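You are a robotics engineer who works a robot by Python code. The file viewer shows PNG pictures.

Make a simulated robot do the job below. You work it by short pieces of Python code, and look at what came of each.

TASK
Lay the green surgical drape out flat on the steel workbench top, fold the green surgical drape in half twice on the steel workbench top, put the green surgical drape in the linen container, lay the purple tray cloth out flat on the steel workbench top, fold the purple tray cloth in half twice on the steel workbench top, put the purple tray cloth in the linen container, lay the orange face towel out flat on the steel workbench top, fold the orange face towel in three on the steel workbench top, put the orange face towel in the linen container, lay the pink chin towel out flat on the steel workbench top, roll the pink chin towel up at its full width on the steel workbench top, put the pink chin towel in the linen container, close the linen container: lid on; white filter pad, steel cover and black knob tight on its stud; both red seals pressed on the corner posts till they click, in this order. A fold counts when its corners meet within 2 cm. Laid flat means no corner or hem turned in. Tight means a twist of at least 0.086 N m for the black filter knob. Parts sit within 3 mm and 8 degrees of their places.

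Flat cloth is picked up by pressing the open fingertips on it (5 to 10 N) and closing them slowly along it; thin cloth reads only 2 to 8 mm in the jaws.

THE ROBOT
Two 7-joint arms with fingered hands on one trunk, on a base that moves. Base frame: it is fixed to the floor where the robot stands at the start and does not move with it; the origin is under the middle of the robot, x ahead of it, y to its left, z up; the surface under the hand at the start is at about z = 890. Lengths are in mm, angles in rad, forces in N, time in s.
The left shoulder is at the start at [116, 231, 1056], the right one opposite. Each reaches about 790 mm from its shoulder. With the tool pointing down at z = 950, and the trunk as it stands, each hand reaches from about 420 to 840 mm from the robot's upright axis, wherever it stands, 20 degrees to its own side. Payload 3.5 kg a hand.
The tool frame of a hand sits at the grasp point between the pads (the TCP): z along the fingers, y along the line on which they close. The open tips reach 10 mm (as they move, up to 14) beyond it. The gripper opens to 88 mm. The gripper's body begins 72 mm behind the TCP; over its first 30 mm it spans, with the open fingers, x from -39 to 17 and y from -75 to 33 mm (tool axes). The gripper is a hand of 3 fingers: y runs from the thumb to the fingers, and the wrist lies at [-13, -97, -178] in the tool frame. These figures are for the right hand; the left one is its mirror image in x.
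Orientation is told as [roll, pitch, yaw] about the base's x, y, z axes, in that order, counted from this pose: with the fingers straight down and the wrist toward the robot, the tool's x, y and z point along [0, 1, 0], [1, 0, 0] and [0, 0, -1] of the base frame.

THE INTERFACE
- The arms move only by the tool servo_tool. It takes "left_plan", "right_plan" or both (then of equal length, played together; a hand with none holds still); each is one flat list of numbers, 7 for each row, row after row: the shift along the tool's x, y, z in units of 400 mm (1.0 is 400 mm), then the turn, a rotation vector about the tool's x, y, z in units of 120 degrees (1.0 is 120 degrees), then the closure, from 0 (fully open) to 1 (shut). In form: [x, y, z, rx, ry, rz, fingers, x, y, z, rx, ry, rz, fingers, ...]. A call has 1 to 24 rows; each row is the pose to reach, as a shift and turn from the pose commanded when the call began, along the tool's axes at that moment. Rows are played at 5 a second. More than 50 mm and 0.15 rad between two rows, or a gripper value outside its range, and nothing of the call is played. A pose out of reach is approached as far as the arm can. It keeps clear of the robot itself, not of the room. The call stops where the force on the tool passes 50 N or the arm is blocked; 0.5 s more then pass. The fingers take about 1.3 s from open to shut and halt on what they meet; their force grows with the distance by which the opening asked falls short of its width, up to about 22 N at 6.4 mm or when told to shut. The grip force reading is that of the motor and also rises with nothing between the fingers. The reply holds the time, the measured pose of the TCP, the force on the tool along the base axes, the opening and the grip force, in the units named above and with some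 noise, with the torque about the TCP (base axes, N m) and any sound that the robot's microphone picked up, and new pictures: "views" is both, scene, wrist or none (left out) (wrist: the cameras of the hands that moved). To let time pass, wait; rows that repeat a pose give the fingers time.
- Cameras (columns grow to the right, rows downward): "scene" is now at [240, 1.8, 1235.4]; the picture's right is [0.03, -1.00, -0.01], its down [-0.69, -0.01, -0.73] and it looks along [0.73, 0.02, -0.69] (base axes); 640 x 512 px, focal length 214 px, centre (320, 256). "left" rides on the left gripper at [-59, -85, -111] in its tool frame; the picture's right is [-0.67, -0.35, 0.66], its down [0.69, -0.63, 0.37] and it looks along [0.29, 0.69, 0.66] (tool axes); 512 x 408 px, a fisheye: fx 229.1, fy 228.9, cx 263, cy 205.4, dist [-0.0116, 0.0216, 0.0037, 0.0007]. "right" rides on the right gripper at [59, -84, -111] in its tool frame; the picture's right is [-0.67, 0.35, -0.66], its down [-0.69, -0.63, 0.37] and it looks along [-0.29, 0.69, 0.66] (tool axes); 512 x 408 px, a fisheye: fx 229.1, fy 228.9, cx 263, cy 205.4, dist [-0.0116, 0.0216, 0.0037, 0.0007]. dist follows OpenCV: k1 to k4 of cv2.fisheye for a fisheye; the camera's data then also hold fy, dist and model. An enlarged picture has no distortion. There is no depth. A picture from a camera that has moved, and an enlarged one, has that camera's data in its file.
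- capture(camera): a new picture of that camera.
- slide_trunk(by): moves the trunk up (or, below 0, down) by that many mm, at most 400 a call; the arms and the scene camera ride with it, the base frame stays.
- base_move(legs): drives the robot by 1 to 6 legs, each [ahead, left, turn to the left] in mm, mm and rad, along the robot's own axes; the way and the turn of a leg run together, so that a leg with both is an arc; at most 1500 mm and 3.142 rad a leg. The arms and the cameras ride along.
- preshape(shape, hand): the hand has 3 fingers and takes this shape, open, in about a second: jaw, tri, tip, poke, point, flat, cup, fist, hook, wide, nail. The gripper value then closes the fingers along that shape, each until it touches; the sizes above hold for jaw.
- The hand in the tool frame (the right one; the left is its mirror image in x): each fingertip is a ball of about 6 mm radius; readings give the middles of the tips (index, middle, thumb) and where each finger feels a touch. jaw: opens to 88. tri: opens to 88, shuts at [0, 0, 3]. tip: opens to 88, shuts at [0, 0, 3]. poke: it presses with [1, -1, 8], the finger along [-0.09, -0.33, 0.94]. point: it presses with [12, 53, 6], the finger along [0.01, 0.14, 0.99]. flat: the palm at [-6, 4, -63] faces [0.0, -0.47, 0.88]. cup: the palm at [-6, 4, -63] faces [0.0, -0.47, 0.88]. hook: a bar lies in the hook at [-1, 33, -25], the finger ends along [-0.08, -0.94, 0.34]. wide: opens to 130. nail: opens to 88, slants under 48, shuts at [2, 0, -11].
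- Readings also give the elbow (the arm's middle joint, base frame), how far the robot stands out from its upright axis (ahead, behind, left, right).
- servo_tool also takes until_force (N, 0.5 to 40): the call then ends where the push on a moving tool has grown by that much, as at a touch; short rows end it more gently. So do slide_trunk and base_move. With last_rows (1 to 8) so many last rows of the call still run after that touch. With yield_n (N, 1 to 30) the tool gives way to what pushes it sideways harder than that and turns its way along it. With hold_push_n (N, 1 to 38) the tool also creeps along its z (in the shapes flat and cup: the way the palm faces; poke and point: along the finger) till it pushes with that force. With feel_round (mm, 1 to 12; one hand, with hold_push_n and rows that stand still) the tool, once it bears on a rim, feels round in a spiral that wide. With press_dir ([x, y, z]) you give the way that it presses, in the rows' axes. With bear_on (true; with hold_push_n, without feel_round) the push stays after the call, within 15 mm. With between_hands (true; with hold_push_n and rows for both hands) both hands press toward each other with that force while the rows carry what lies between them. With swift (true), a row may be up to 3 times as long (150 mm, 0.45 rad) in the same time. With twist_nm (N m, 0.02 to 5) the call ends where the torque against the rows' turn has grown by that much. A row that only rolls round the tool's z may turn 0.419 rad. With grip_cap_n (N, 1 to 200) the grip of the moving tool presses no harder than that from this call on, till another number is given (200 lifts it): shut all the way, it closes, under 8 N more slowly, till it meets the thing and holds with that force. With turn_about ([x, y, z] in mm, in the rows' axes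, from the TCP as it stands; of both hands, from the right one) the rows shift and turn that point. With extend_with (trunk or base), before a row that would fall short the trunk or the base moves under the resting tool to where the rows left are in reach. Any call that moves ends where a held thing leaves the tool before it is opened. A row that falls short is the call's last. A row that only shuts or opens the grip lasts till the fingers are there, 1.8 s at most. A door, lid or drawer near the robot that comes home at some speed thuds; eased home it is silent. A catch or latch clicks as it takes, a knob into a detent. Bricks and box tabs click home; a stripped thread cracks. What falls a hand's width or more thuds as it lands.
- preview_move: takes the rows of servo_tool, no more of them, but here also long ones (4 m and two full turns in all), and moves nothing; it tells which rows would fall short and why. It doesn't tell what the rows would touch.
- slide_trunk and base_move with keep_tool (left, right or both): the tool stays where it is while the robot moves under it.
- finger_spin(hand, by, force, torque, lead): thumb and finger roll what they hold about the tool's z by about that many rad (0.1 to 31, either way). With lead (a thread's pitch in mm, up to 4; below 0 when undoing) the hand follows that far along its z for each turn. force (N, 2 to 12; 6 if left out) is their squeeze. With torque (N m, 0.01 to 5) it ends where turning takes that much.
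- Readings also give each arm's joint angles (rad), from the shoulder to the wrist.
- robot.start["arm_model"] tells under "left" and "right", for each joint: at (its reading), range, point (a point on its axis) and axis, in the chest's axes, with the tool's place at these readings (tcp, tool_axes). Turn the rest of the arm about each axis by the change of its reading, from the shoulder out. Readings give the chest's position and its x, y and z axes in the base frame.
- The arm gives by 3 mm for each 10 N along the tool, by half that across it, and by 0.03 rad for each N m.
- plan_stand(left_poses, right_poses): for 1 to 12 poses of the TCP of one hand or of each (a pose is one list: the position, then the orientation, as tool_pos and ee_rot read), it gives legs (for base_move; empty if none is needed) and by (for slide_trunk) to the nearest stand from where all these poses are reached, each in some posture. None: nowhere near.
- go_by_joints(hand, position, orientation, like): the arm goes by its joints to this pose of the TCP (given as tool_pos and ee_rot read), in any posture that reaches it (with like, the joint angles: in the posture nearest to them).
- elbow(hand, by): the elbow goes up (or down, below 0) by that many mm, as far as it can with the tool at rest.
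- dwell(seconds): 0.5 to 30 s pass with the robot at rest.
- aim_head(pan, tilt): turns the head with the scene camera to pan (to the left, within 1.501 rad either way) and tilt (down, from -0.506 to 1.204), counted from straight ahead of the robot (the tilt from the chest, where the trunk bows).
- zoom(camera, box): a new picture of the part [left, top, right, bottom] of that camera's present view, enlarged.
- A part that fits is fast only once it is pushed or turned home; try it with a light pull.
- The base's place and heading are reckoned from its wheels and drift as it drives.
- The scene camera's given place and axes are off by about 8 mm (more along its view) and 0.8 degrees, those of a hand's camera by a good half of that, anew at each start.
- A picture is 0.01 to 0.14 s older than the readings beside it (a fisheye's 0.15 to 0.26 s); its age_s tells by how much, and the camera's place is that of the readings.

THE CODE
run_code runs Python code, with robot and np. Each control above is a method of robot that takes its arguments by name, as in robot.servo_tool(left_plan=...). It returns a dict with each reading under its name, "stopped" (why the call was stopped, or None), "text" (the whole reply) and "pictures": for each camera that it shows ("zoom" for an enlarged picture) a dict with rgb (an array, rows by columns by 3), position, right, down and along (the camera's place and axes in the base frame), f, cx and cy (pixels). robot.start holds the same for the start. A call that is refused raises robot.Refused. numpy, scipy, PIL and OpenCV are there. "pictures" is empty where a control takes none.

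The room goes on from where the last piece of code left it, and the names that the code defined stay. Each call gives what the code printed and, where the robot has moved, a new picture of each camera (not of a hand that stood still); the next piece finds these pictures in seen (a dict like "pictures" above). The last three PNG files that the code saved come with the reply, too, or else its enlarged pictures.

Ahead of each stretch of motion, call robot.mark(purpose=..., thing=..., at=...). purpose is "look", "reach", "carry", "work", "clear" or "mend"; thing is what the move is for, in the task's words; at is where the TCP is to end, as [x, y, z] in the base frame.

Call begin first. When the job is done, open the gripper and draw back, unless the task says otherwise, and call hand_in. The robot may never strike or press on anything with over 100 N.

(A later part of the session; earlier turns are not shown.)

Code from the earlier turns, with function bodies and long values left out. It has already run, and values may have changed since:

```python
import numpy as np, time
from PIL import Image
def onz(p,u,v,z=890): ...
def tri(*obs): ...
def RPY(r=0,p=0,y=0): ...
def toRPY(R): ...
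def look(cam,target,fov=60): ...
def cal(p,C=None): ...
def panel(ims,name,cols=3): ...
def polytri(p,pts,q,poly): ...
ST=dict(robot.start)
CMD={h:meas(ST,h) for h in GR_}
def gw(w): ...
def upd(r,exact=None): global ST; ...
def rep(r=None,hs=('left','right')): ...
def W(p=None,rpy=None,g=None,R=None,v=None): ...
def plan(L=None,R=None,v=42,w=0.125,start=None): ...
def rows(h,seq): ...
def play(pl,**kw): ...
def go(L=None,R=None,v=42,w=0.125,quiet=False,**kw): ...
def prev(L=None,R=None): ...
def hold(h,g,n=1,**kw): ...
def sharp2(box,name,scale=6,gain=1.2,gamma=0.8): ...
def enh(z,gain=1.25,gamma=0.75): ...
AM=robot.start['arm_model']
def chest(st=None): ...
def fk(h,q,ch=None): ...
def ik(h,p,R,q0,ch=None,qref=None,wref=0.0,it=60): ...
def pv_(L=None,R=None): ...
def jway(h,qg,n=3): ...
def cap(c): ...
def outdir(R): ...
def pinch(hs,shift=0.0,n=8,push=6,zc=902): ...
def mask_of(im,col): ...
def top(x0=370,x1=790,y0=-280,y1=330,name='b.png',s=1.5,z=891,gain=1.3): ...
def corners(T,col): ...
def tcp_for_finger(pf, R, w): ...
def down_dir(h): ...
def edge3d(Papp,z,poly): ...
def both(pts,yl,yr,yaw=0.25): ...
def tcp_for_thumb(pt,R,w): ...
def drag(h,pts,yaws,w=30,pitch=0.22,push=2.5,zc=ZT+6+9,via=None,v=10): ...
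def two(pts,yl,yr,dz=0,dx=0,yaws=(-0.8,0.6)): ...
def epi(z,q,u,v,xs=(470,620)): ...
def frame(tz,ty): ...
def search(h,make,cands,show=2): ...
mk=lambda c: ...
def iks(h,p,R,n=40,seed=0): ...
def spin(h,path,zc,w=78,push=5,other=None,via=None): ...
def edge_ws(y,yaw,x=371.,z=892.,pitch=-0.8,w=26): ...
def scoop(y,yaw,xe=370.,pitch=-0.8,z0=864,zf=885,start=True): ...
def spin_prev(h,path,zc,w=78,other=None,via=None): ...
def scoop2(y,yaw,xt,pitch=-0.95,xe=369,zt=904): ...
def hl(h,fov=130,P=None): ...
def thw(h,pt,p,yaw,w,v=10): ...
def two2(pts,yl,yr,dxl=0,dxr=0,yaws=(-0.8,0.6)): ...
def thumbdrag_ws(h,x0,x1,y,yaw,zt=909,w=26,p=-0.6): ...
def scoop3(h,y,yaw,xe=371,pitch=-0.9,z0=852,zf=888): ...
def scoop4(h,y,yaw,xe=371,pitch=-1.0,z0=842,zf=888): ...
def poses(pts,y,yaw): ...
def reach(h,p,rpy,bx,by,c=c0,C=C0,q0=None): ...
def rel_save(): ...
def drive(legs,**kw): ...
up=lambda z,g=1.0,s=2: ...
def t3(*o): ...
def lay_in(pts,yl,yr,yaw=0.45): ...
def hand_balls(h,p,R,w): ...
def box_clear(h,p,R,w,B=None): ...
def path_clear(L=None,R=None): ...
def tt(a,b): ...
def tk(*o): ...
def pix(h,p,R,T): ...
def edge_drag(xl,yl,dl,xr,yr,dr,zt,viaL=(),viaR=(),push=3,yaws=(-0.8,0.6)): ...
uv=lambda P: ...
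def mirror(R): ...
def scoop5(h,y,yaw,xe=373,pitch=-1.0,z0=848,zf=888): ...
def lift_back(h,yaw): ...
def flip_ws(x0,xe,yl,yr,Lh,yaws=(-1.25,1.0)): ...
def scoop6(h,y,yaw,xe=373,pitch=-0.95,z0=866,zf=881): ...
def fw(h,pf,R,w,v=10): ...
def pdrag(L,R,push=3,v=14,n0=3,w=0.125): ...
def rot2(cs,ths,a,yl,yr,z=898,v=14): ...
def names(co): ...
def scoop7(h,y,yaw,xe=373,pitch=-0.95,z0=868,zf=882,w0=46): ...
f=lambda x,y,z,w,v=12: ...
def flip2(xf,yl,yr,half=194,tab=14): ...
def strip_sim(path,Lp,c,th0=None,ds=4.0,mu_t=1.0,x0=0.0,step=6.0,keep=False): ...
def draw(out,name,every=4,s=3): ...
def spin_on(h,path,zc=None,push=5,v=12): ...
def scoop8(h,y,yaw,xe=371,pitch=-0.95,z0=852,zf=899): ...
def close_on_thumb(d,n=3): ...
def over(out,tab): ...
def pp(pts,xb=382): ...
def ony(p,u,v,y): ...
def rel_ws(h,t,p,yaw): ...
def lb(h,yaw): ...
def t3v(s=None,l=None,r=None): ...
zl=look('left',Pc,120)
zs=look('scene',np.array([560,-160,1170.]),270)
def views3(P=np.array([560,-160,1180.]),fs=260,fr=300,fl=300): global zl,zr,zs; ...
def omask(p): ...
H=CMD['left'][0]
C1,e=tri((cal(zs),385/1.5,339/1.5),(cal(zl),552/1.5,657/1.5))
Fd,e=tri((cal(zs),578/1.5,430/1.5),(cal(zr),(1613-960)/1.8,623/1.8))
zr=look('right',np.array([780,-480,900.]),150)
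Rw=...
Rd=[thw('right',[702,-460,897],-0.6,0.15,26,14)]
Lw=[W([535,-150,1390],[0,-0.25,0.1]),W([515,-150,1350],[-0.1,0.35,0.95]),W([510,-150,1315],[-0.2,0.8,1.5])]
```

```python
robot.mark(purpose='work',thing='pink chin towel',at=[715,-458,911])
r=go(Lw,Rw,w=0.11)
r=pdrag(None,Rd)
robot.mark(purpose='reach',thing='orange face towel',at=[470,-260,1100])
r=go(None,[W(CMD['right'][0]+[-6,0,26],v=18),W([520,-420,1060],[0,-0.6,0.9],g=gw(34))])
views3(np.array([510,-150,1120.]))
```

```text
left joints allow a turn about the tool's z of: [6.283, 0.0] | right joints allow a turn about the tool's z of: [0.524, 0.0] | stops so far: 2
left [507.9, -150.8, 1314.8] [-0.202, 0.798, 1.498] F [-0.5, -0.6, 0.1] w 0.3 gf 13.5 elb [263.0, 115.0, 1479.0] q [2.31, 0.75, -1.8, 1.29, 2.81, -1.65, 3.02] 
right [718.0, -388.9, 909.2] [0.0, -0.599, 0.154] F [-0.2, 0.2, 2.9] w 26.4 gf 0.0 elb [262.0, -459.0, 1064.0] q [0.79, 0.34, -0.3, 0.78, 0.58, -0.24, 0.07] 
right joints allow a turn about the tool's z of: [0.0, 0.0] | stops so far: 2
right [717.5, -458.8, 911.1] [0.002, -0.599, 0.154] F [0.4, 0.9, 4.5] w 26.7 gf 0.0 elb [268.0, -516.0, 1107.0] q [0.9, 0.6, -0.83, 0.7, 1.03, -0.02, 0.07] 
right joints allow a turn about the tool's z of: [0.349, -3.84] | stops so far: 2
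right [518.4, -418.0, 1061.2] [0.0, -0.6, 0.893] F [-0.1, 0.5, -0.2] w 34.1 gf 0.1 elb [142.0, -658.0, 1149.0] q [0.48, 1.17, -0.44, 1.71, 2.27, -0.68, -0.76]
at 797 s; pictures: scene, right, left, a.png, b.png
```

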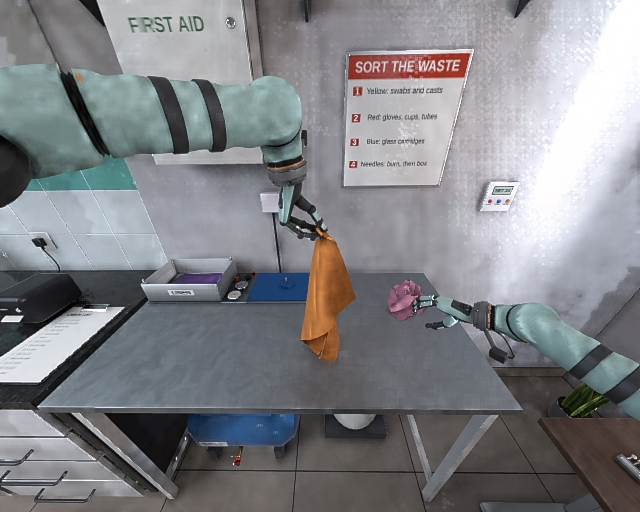

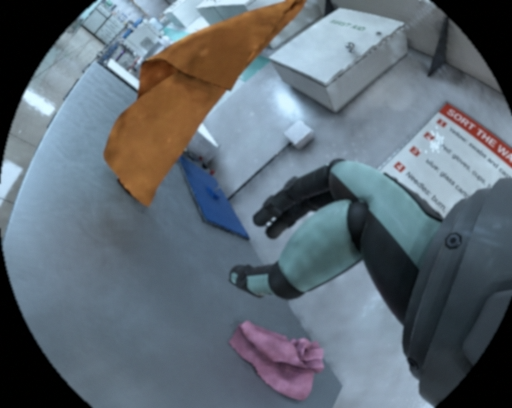

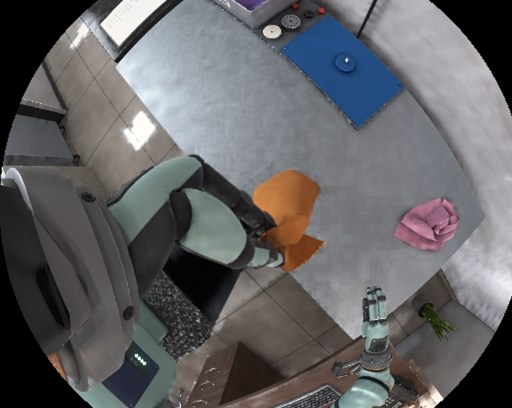

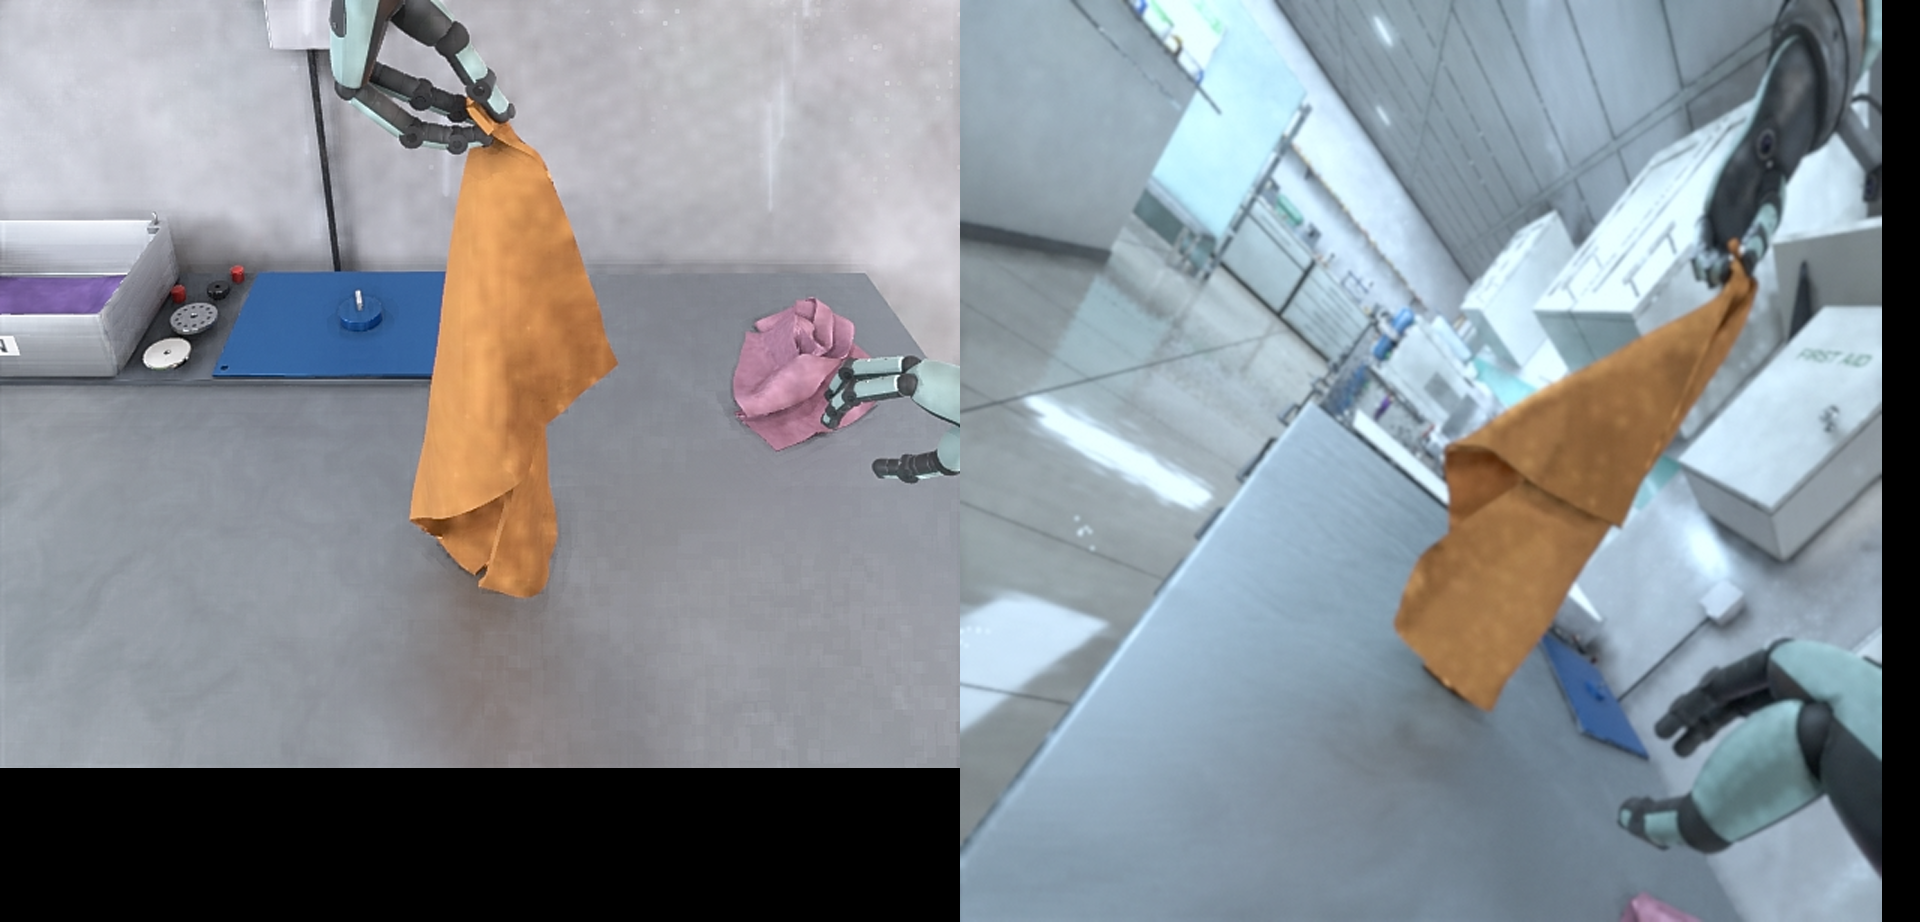

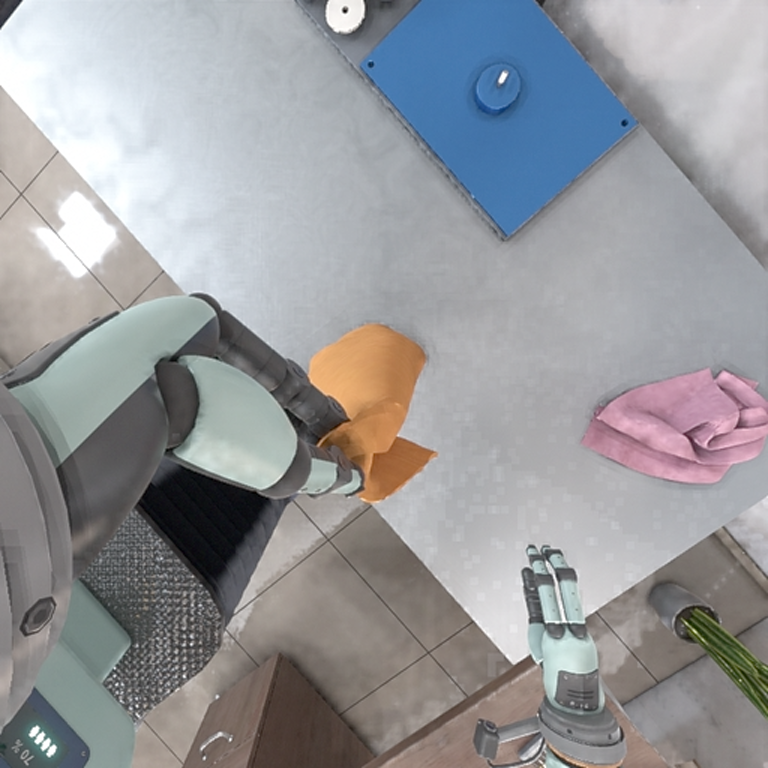

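```python
C1,e=tri((cal(zs),617/1.5,364/1.5),(cal(zl),437/1.5,454/1.5),(cal(zr),(1621-960)/1.8,526/1.8));print(C1,e,np.linalg.norm(C1-CMD['left'][0]))
a1=look('scene',C1,60);a2=look('right',C1,90);a3=look('left',C1,70)
panel([up(a1,0.8,1),up(a2,0.8,1.25),up(a3,0.8,1.25)],'a.png',3)
for P,R_ in [([510,-150,1315],RPY(-0.2,0.8,1.5)),([760,-50,1320],RPY(-0.4,1.2,1.6)),([600,-50,1100],RPY(-0.3,1.0,1.6)),([400,-50,915],RPY(-0.1,0.8,1.6))]:
    o=iks('left',np.array(P,float),R_,n=12);print(P,[(round(m,2),q.round(2).tolist(),fk('left',q)[3][3].round().tolist()) for m,q in o[:2]])
```

```text
[ 525.  -242.  1128.3] [1.5, 1.3, 2.0] 208.418170545397
[510, -150, 1315] [(np.float64(0.74), [2.22, 0.75, -1.68, 1.25, -1.45, 1.74, -1.13], [276.0, 120.0, 1462.0]), (np.float64(0.69), [2.28, 0.74, -1.78, 1.25, -1.35, 1.68, -1.14], [268.0, 114.0, 1473.0])]
[760, -50, 1320] []
[600, -50, 1100] [(np.float64(0.9), [1.7, 0.91, -1.67, 1.37, -1.49, 1.09, -0.9], [309.0, 205.0, 1332.0]), (np.float64(0.74), [1.79, 0.89, -1.82, 1.37, -1.34, 1.0, -0.92], [308.0, 196.0, 1351.0])]
[400, -50, 915] [(np.float64(0.52), [1.36, 0.96, -1.72, 1.99, -2.18, 1.08, -0.36], [292.0, 247.0, 1247.0]), (np.float64(0.38), [1.73, 0.83, -2.18, 1.98, -1.96, 0.66, -0.1], [317.0, 191.0, 1322.0])]
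at 798 s; pictures: a.png
```

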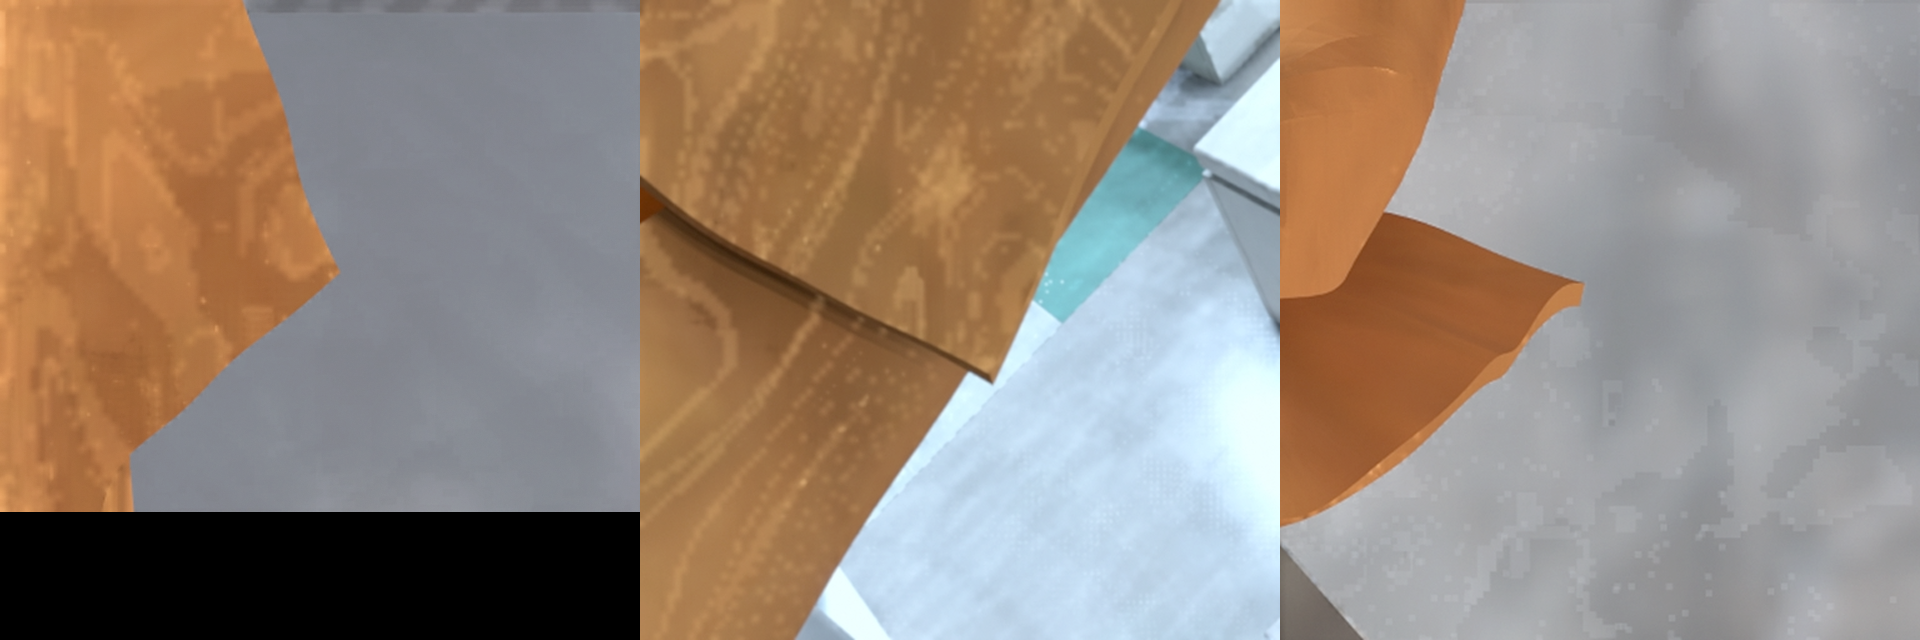

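```python
def iks2(h,p,R,n=30,seed=0,br='N'):
    rng=np.random.default_rng(seed);lo,hi=np.array(AM[h]['range']).T;out=[]
    for i in range(n):
        q0=np.array([rng.uniform(-0.3,2.4),rng.uniform(0.2,1.4),rng.uniform(-2,0),1.6,rng.uniform(0,2.5),rng.uniform(-2.4,-0.4),rng.uniform(-1,2.8)]) if br=='N' else np.array([rng.uniform(-0.3,2.4),rng.uniform(0.2,1.4),rng.uniform(-2,0),1.6,rng.uniform(-2.5,0),rng.uniform(0.4,2.4),rng.uniform(-2.8,1)])
        q,e,a=ik(h,np.array(p,float),R,q0)
        if e<1 and a<0.01 and (q[5]<0)==(br=='N'): out.append((round(float(np.minimum(q-lo,hi-q).min()),2),q.round(2).tolist(),fk(h,q)[3][3].round().tolist()))
    out.sort(key=lambda t:-t[0]);return out
for P,rpy in [([510,-150,1315],(-0.2,0.8,1.5)),([510,-120,1250],(-0.2,0.4,1.0)),([600,-55,1110],(-0.2,0.2,0.8)),([400,-55,912],(-0.1,0.8,1.6)),([400,-55,912],(-0.3,0.5,1.4)),([400,-55,912],(-0.5,0.5,1.2)),([400,-55,912],(0,0.5,1.6))]:
    print(P,rpy,iks2('left',P,RPY(*rpy),14)[:1])
print(ST['right_joint angles'])
```

```text
[510, -150, 1315] (-0.2, 0.8, 1.5) [(0.33, [1.79, 0.61, -0.85, 1.25, 2.54, -2.43, -2.65], [330.0, 115.0, 1358.0])]
[510, -120, 1250] (-0.2, 0.4, 1.0) [(0.34, [2.26, 0.71, -1.85, 1.4, 2.52, -1.66, 2.6], [275.0, 108.0, 1465.0])]
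[600, -55, 1110] (-0.2, 0.2, 0.8) [(0.65, [1.81, 0.7, -1.68, 1.31, 1.89, -1.52, 2.36], [328.0, 139.0, 1349.0])]
[400, -55, 912] (-0.1, 0.8, 1.6) [(0.1, [1.26, 0.95, -1.6, 1.98, 1.55, -1.19, -2.9], [286.0, 251.0, 1222.0])]
[400, -55, 912] (-0.3, 0.5, 1.4) [(0.41, [1.34, 0.81, -1.67, 2.04, 1.44, -1.56, -2.59], [311.0, 211.0, 1223.0])]
[400, -55, 912] (-0.5, 0.5, 1.2) [(0.4, [0.13, 0.0, -0.36, 2.1, 0.62, -2.23, 2.61], [76.0, 70.0, 951.0])]
[400, -55, 912] (0, 0.5, 1.6) [(0.33, [0.93, 0.68, -1.08, 1.85, 1.81, -2.18, -2.67], [274.0, 209.0, 1117.0])]
[0.485, 1.171, -0.442, 1.712, 2.272, -0.677, -0.757]
at 798 s; pictures: none, as the robot has not moved
```

```python
C1,e=tri((cal(a1),340,271),(cal(a2),(993-640)/1.25,383/1.25),(cal(a3),(1584-1280)/1.25,295/1.25));print(C1,e)
lo_=polytri(a1,[(250,345),(180,413)],a2,[((u-640)/1.25,v/1.25) for u,v in[(993,383),(880,325),(780,275),(700,228),(640,180)]])
hi_=polytri(a1,[(305,190),(280,100)],a2,[((u-640)/1.25,v/1.25) for u,v in[(993,383),(1060,243),(1130,130),(1205,10)]])
nrm=lambda v:np.array(v,float)/np.linalg.norm(v)
e1=nrm(lo_[0][0]-C1);e2=nrm(hi_[0][0]-C1);n=nrm(np.cross(e1,e2));n*=np.sign(n[0]);b=nrm(e1+e2);print(e1.round(2),e2.round(2),e1@e2,'n',n.round(2),'b',b.round(2))
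```

```text
[ 526.1 -243.6 1126.7] [1.3, 0.8, 1.4]
(250, 345) [ 510.2 -222.4 1117.5] [0.0, 0.0]
(180, 413) [ 497.1 -205.5 1109.1] [0.0, 0.0]
(305, 190) [ 522.2 -234.4 1153.3] [0.0, 0.0]
(280, 100) [ 519.8 -226.7 1180.4] [0.0, 0.0]
[-0.6  0.8 -0.3] [-0.1  0.3  0.9] 0.017551563813134354 n [ 0.8  0.6 -0.1] b [-0.5  0.8  0.4]
at 798 s; pictures: none, as the robot has not moved
```

```python
Rg=frame([-0.58,0.8,-0.12],n);Rg=frame(np.cross(n,np.cross(Rg[:,2],n)),n);print(toRPY(Rg).round(2))
G=C1+20*b;Pg=G-Rg[:,2]*2
print(iks2('right',Pg,Rg,16)[:3]);print(iks2('right',Pg,Rg,16,br='P')[:2])
Rw=[W([545,-340,1110],[0.7,-0.25,0.65],g=gw(32)),W(Pg-Rg[:,2]*38,R=Rg,g=gw(32),v=26)]
print(pv_(None,Rw+[W(Pg)]))
```

```text
[1.4 0.1 0.6]
[(0.6, [0.83, 0.3, 0.01, 1.19, 2.26, -1.8, 0.96], [267.0, -454.0, 1070.0]), (0.58, [0.83, 0.33, -0.03, 1.19, 2.28, -1.76, 0.94], [267.0, -461.0, 1072.0]), (0.57, [0.83, 0.34, -0.04, 1.19, 2.29, -1.75, 0.93], [267.0, -462.0, 1073.0])]
[(0.68, [1.53, 0.88, -1.83, 1.21, 0.12, 1.19, 2.33], [306.0, -537.0, 1277.0]), (0.6, [1.46, 0.89, -1.71, 1.21, 0.01, 1.16, 2.4], [302.0, -544.0, 1264.0])]
(True, 15, 'every row is in reach')
at 798 s; pictures: scene
```

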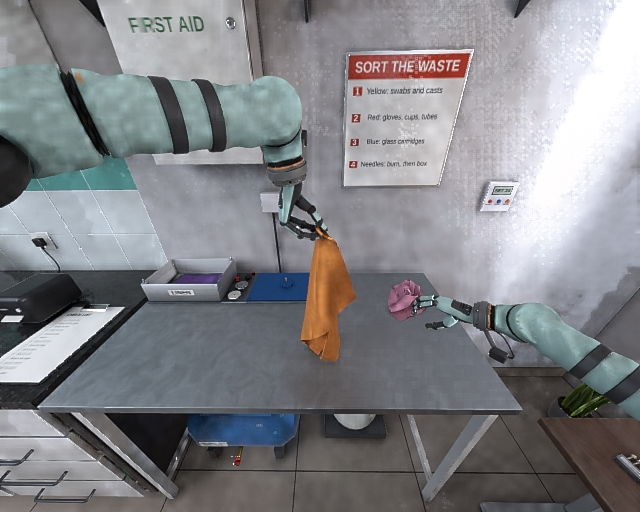

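```python
robot.mark(purpose='reach',thing='orange face towel',at=Pg.round().tolist())
r=go(None,Rw+[W(Pg,v=14)])
a1=look('scene',G,44);a2=look('right',G,150);a3=look('left',G,70)
panel([up(a1,0.8,1),up(a2,0.8,1.25),up(a3,0.8,1.25)],'a.png',3)
```

```text
right joints allow a turn about the tool's z of: [1.571, -1.047] | stops so far: 2
right [515.6, -228.4, 1136.3] [1.45, 0.079, 0.605] F [0.2, 0.2, -0.2] w 33.0 gf 0.0 elb [266.0, -516.0, 1104.0] q [0.87, 0.58, -0.42, 1.24, 2.53, -1.42, 0.72]
at 801 s; pictures: scene, right, a.png
```

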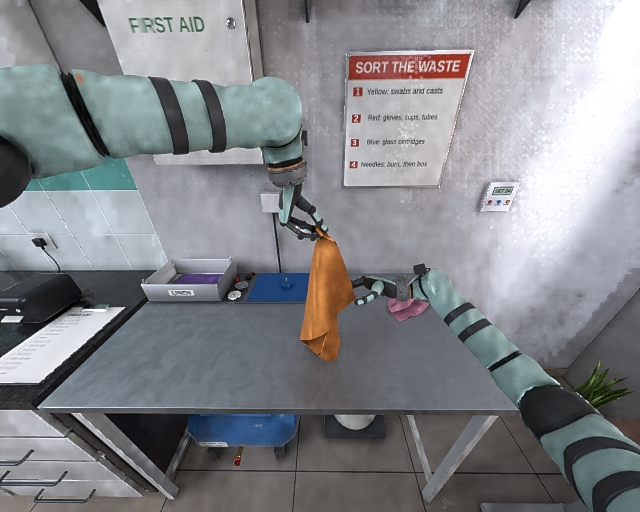

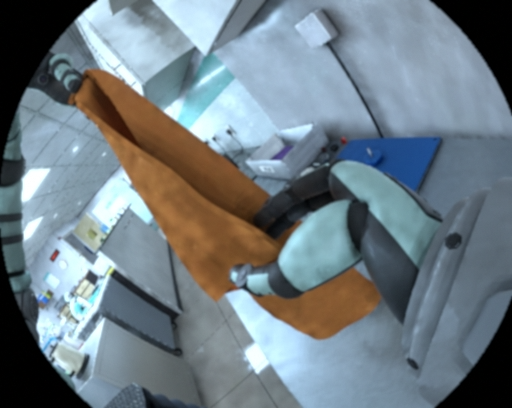

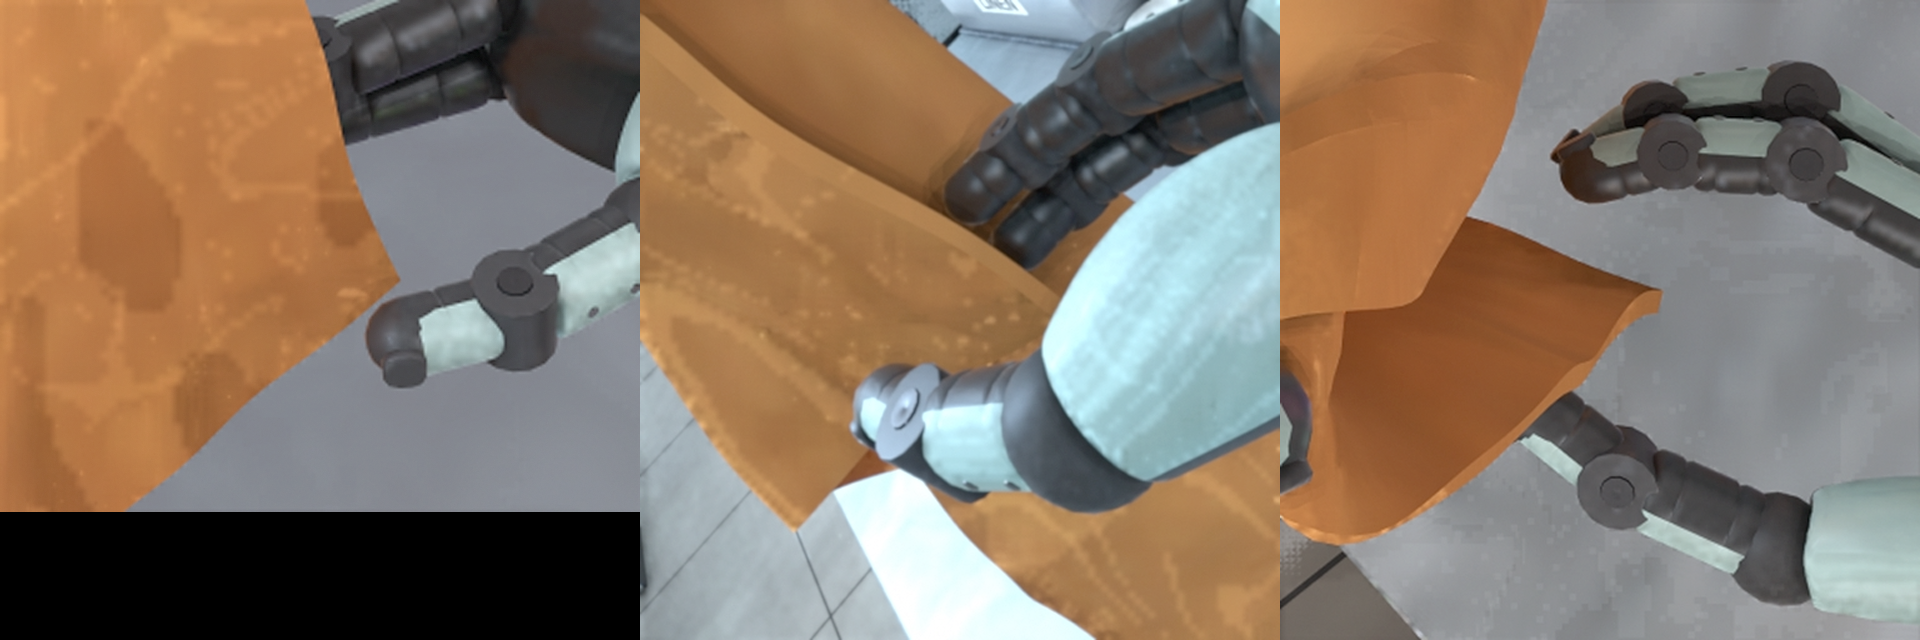

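```python
pl=plan(None,[W(Pg+Rg[:,2]*3,g=1.0,v=6)]);pl['right']+=[pl['right'][-1]]*4
r=play(pl);rep(r,['right'])
a1=look('scene',G,44);a2=look('right',G,130);a3=look('left',G,70)
panel([up(a1,0.8,1),up(a2,0.8,1.25),up(a3,0.8,1.25)],'a.png',3)
Lw=[W([510,-115,1290],[-0.25,0.6,1.2]),W([505,-95,1215],[-0.35,0.4,0.8])]
Rw=[W([520,-245,1230],[0.9,0.0,0.45]),W([520,-225,1330],[0.4,-0.1,0.25])]
print(pv_(Lw,Rw))
```

```text
right joints allow a turn about the tool's z of: [1.571, -1.047] | stops so far: 2
right [514.2, -226.6, 1135.5] [1.45, 0.079, 0.605] F [0.7, 0.5, 0.4] w 0.0 gf 13.6 elb [264.0, -517.0, 1102.0] q [0.86, 0.58, -0.42, 1.25, 2.52, -1.41, 0.72] 
(True, 11, 'every row is in reach')
at 807 s; pictures: scene, right, a.png
```

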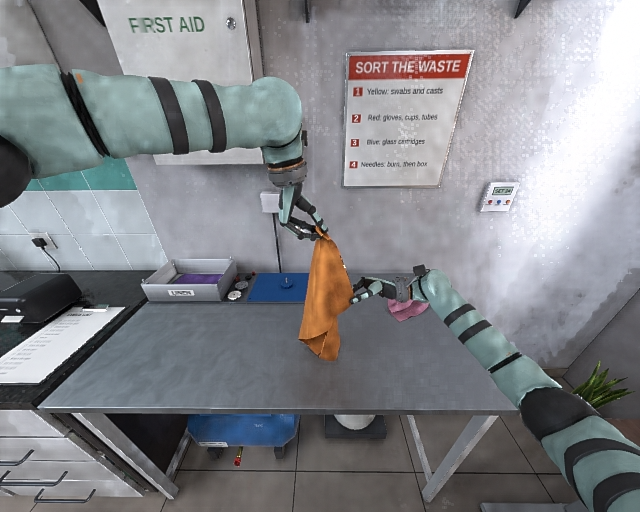

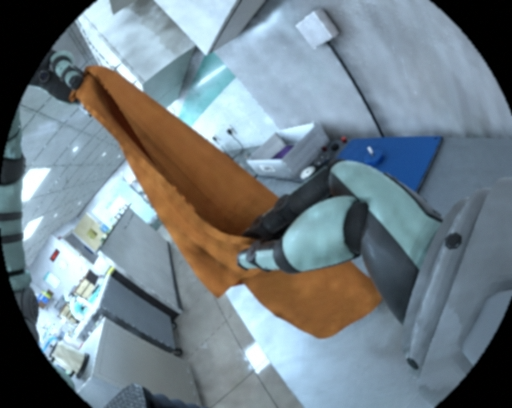

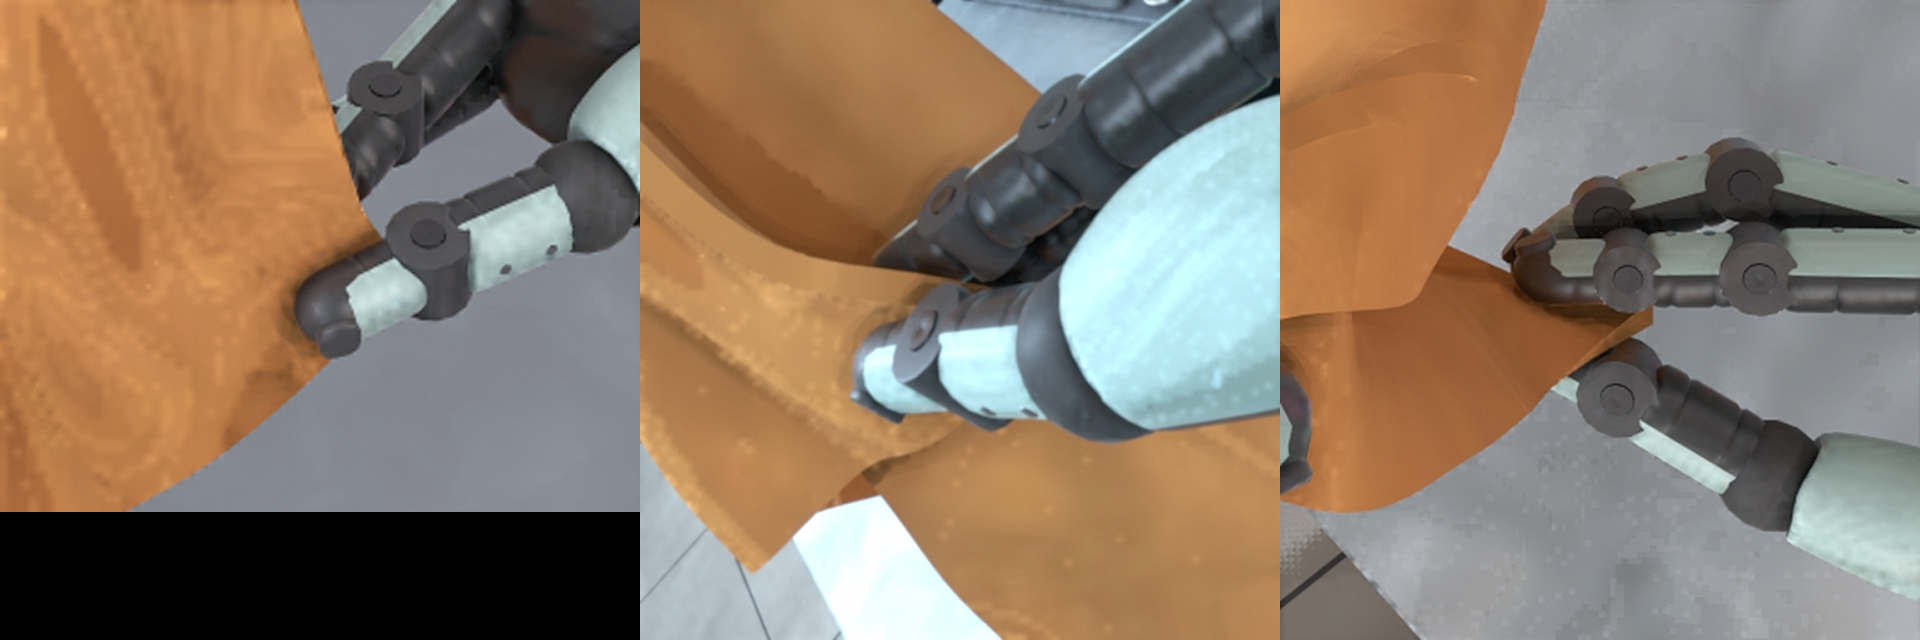

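```python
robot.mark(purpose='carry',thing='orange face towel',at=[520,-225,1330])
Lw=[W([510,-92,1285],[-0.25,0.6,1.2]),W([508,-118,1185],[-0.45,0.35,0.7])]
Rw=[W([520,-245,1230],[0.9,0.0,0.45]),W([520,-225,1335],[0.4,-0.1,0.25])]
print(pv_(Lw,Rw))
r=go(Lw,Rw,v=30)
views3(np.array([510,-170,1130.]))
```

```text
(True, 11, 'every row is in reach')
left joints allow a turn about the tool's z of: [1.222, -0.873] | right joints allow a turn about the tool's z of: [1.571, -1.745] | stops so far: 2
left [509.2, -117.8, 1184.9] [-0.453, 0.355, 0.704] F [0.1, -1.0, 1.9] w 0.3 gf 12.8 elb [282.0, 176.0, 1429.0] q [2.07, 0.89, -1.74, 1.78, 1.96, -1.28, 2.63] 
right [519.0, -221.2, 1333.4] [0.392, -0.104, 0.241] F [0.1, 0.5, -1.9] w 0.0 gf 12.4 elb [300.0, -536.0, 1334.0] q [1.61, 0.92, -0.77, 1.63, 1.92, -1.6, 1.44]
at 810 s; pictures: scene, right, left, a.png, b.png
```

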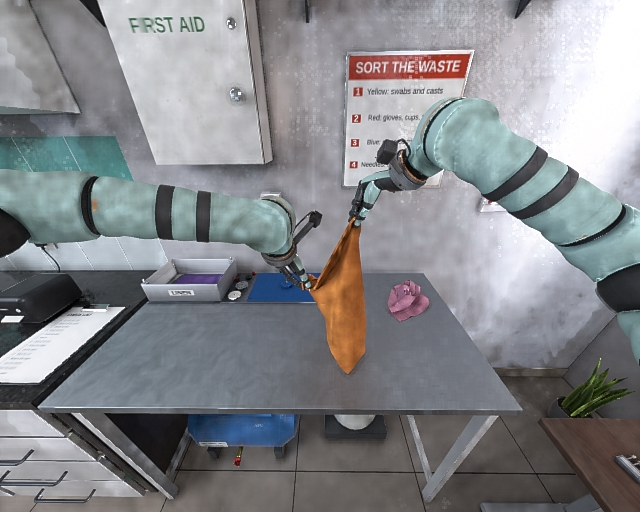

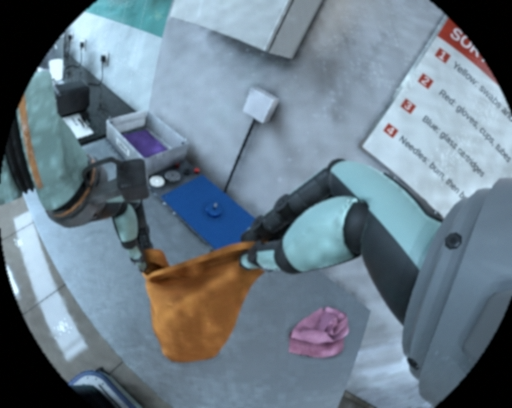

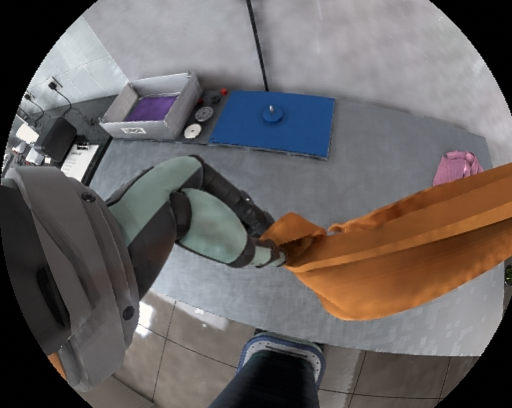

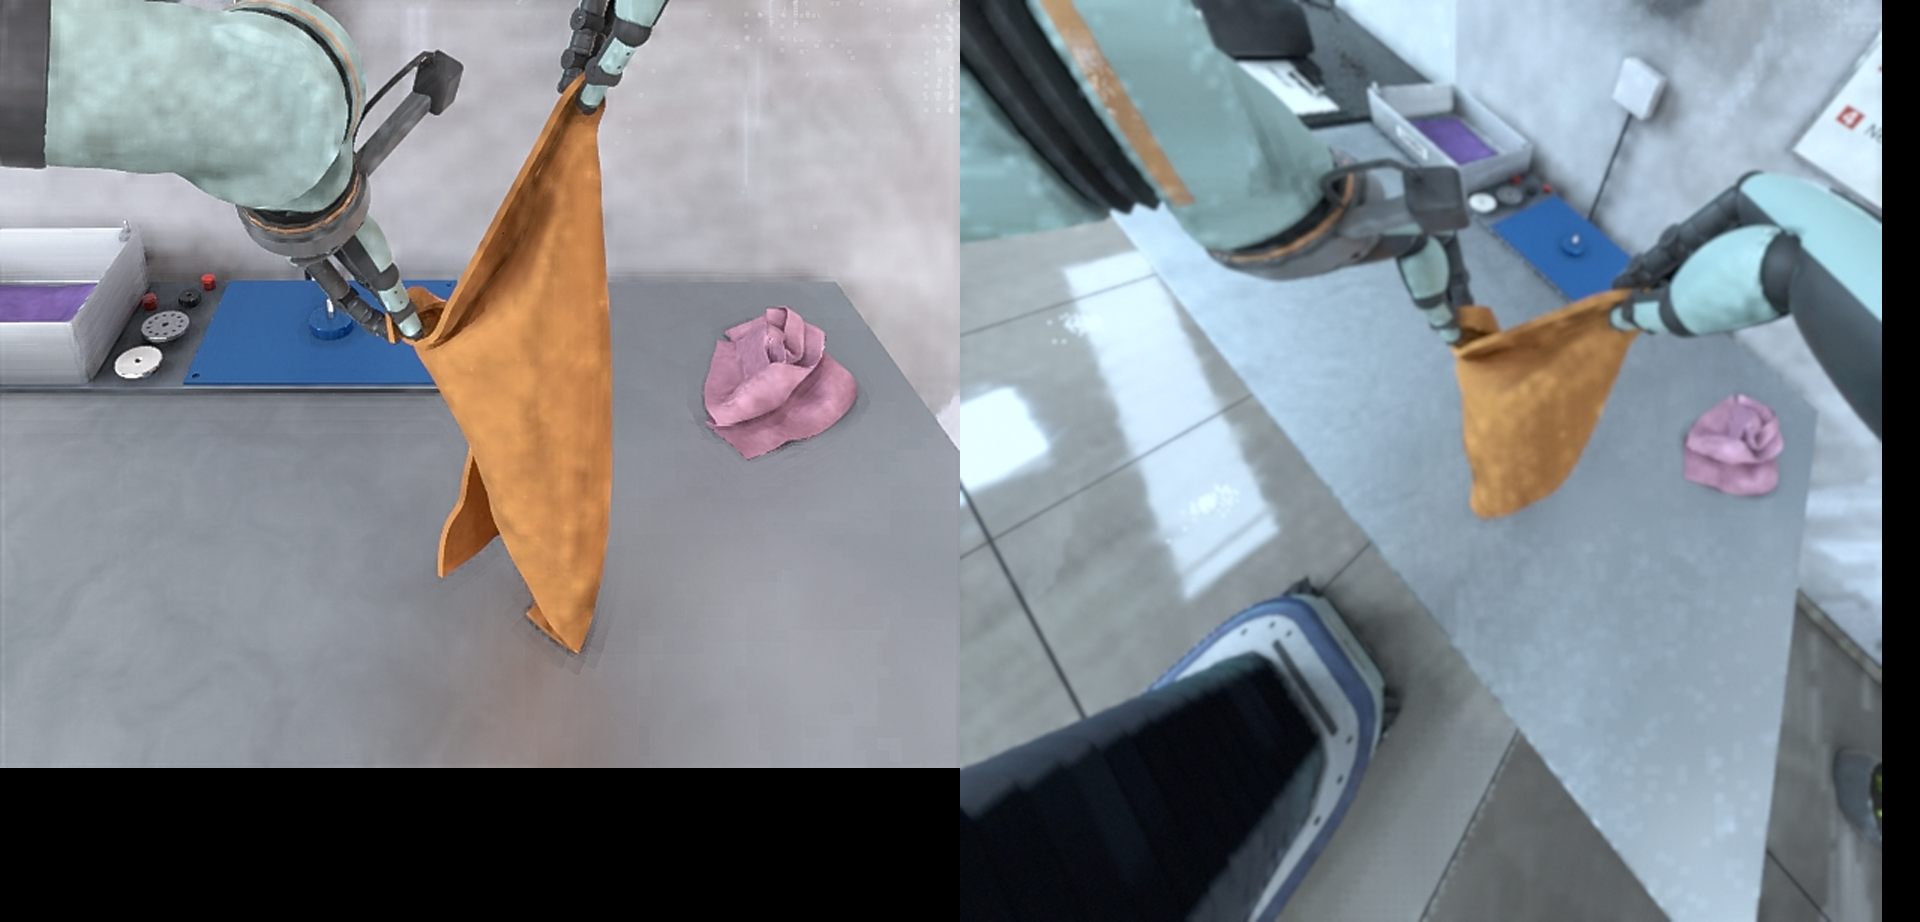

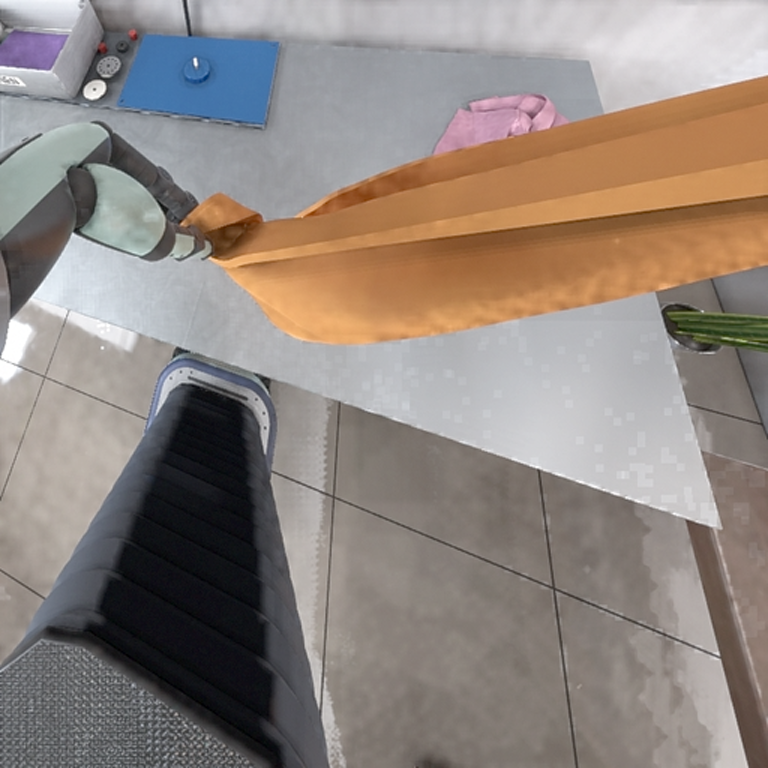

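```python
robot.mark(purpose='clear',thing='orange face towel',at=[490,10,1130])
p=CMD['left'][0];tz=CMD['left'][1][:,2]
Lw=[W(p+[0,-4,3],g=gw(28),v=8),W(p-tz*22+[0,12,0],g=gw(32),v=14),W([500,-20,1170],[-0.7,0.1,0.1]),W([490,10,1125],[-1.0,-0.1,-0.45])]
print(pv_(Lw,None))
r=go(Lw,None)
r=upd(robot.dwell(seconds=1.0))
views3(np.array([510,-190,1130.]),fl=260)
```

```text
(True, 16, 'every row is in reach')
left joints allow a turn about the tool's z of: [1.047, -1.92] | stops so far: 2
left [491.6, 8.3, 1123.2] [-1.004, -0.1, -0.445] F [0.3, 0.1, -1.3] w 30.9 gf 0.1 elb [208.0, 328.0, 1219.0] q [0.92, 1.24, -0.89, 1.66, 2.72, -0.84, 0.15]
at 816 s; pictures: scene, left, a.png, b.png
```

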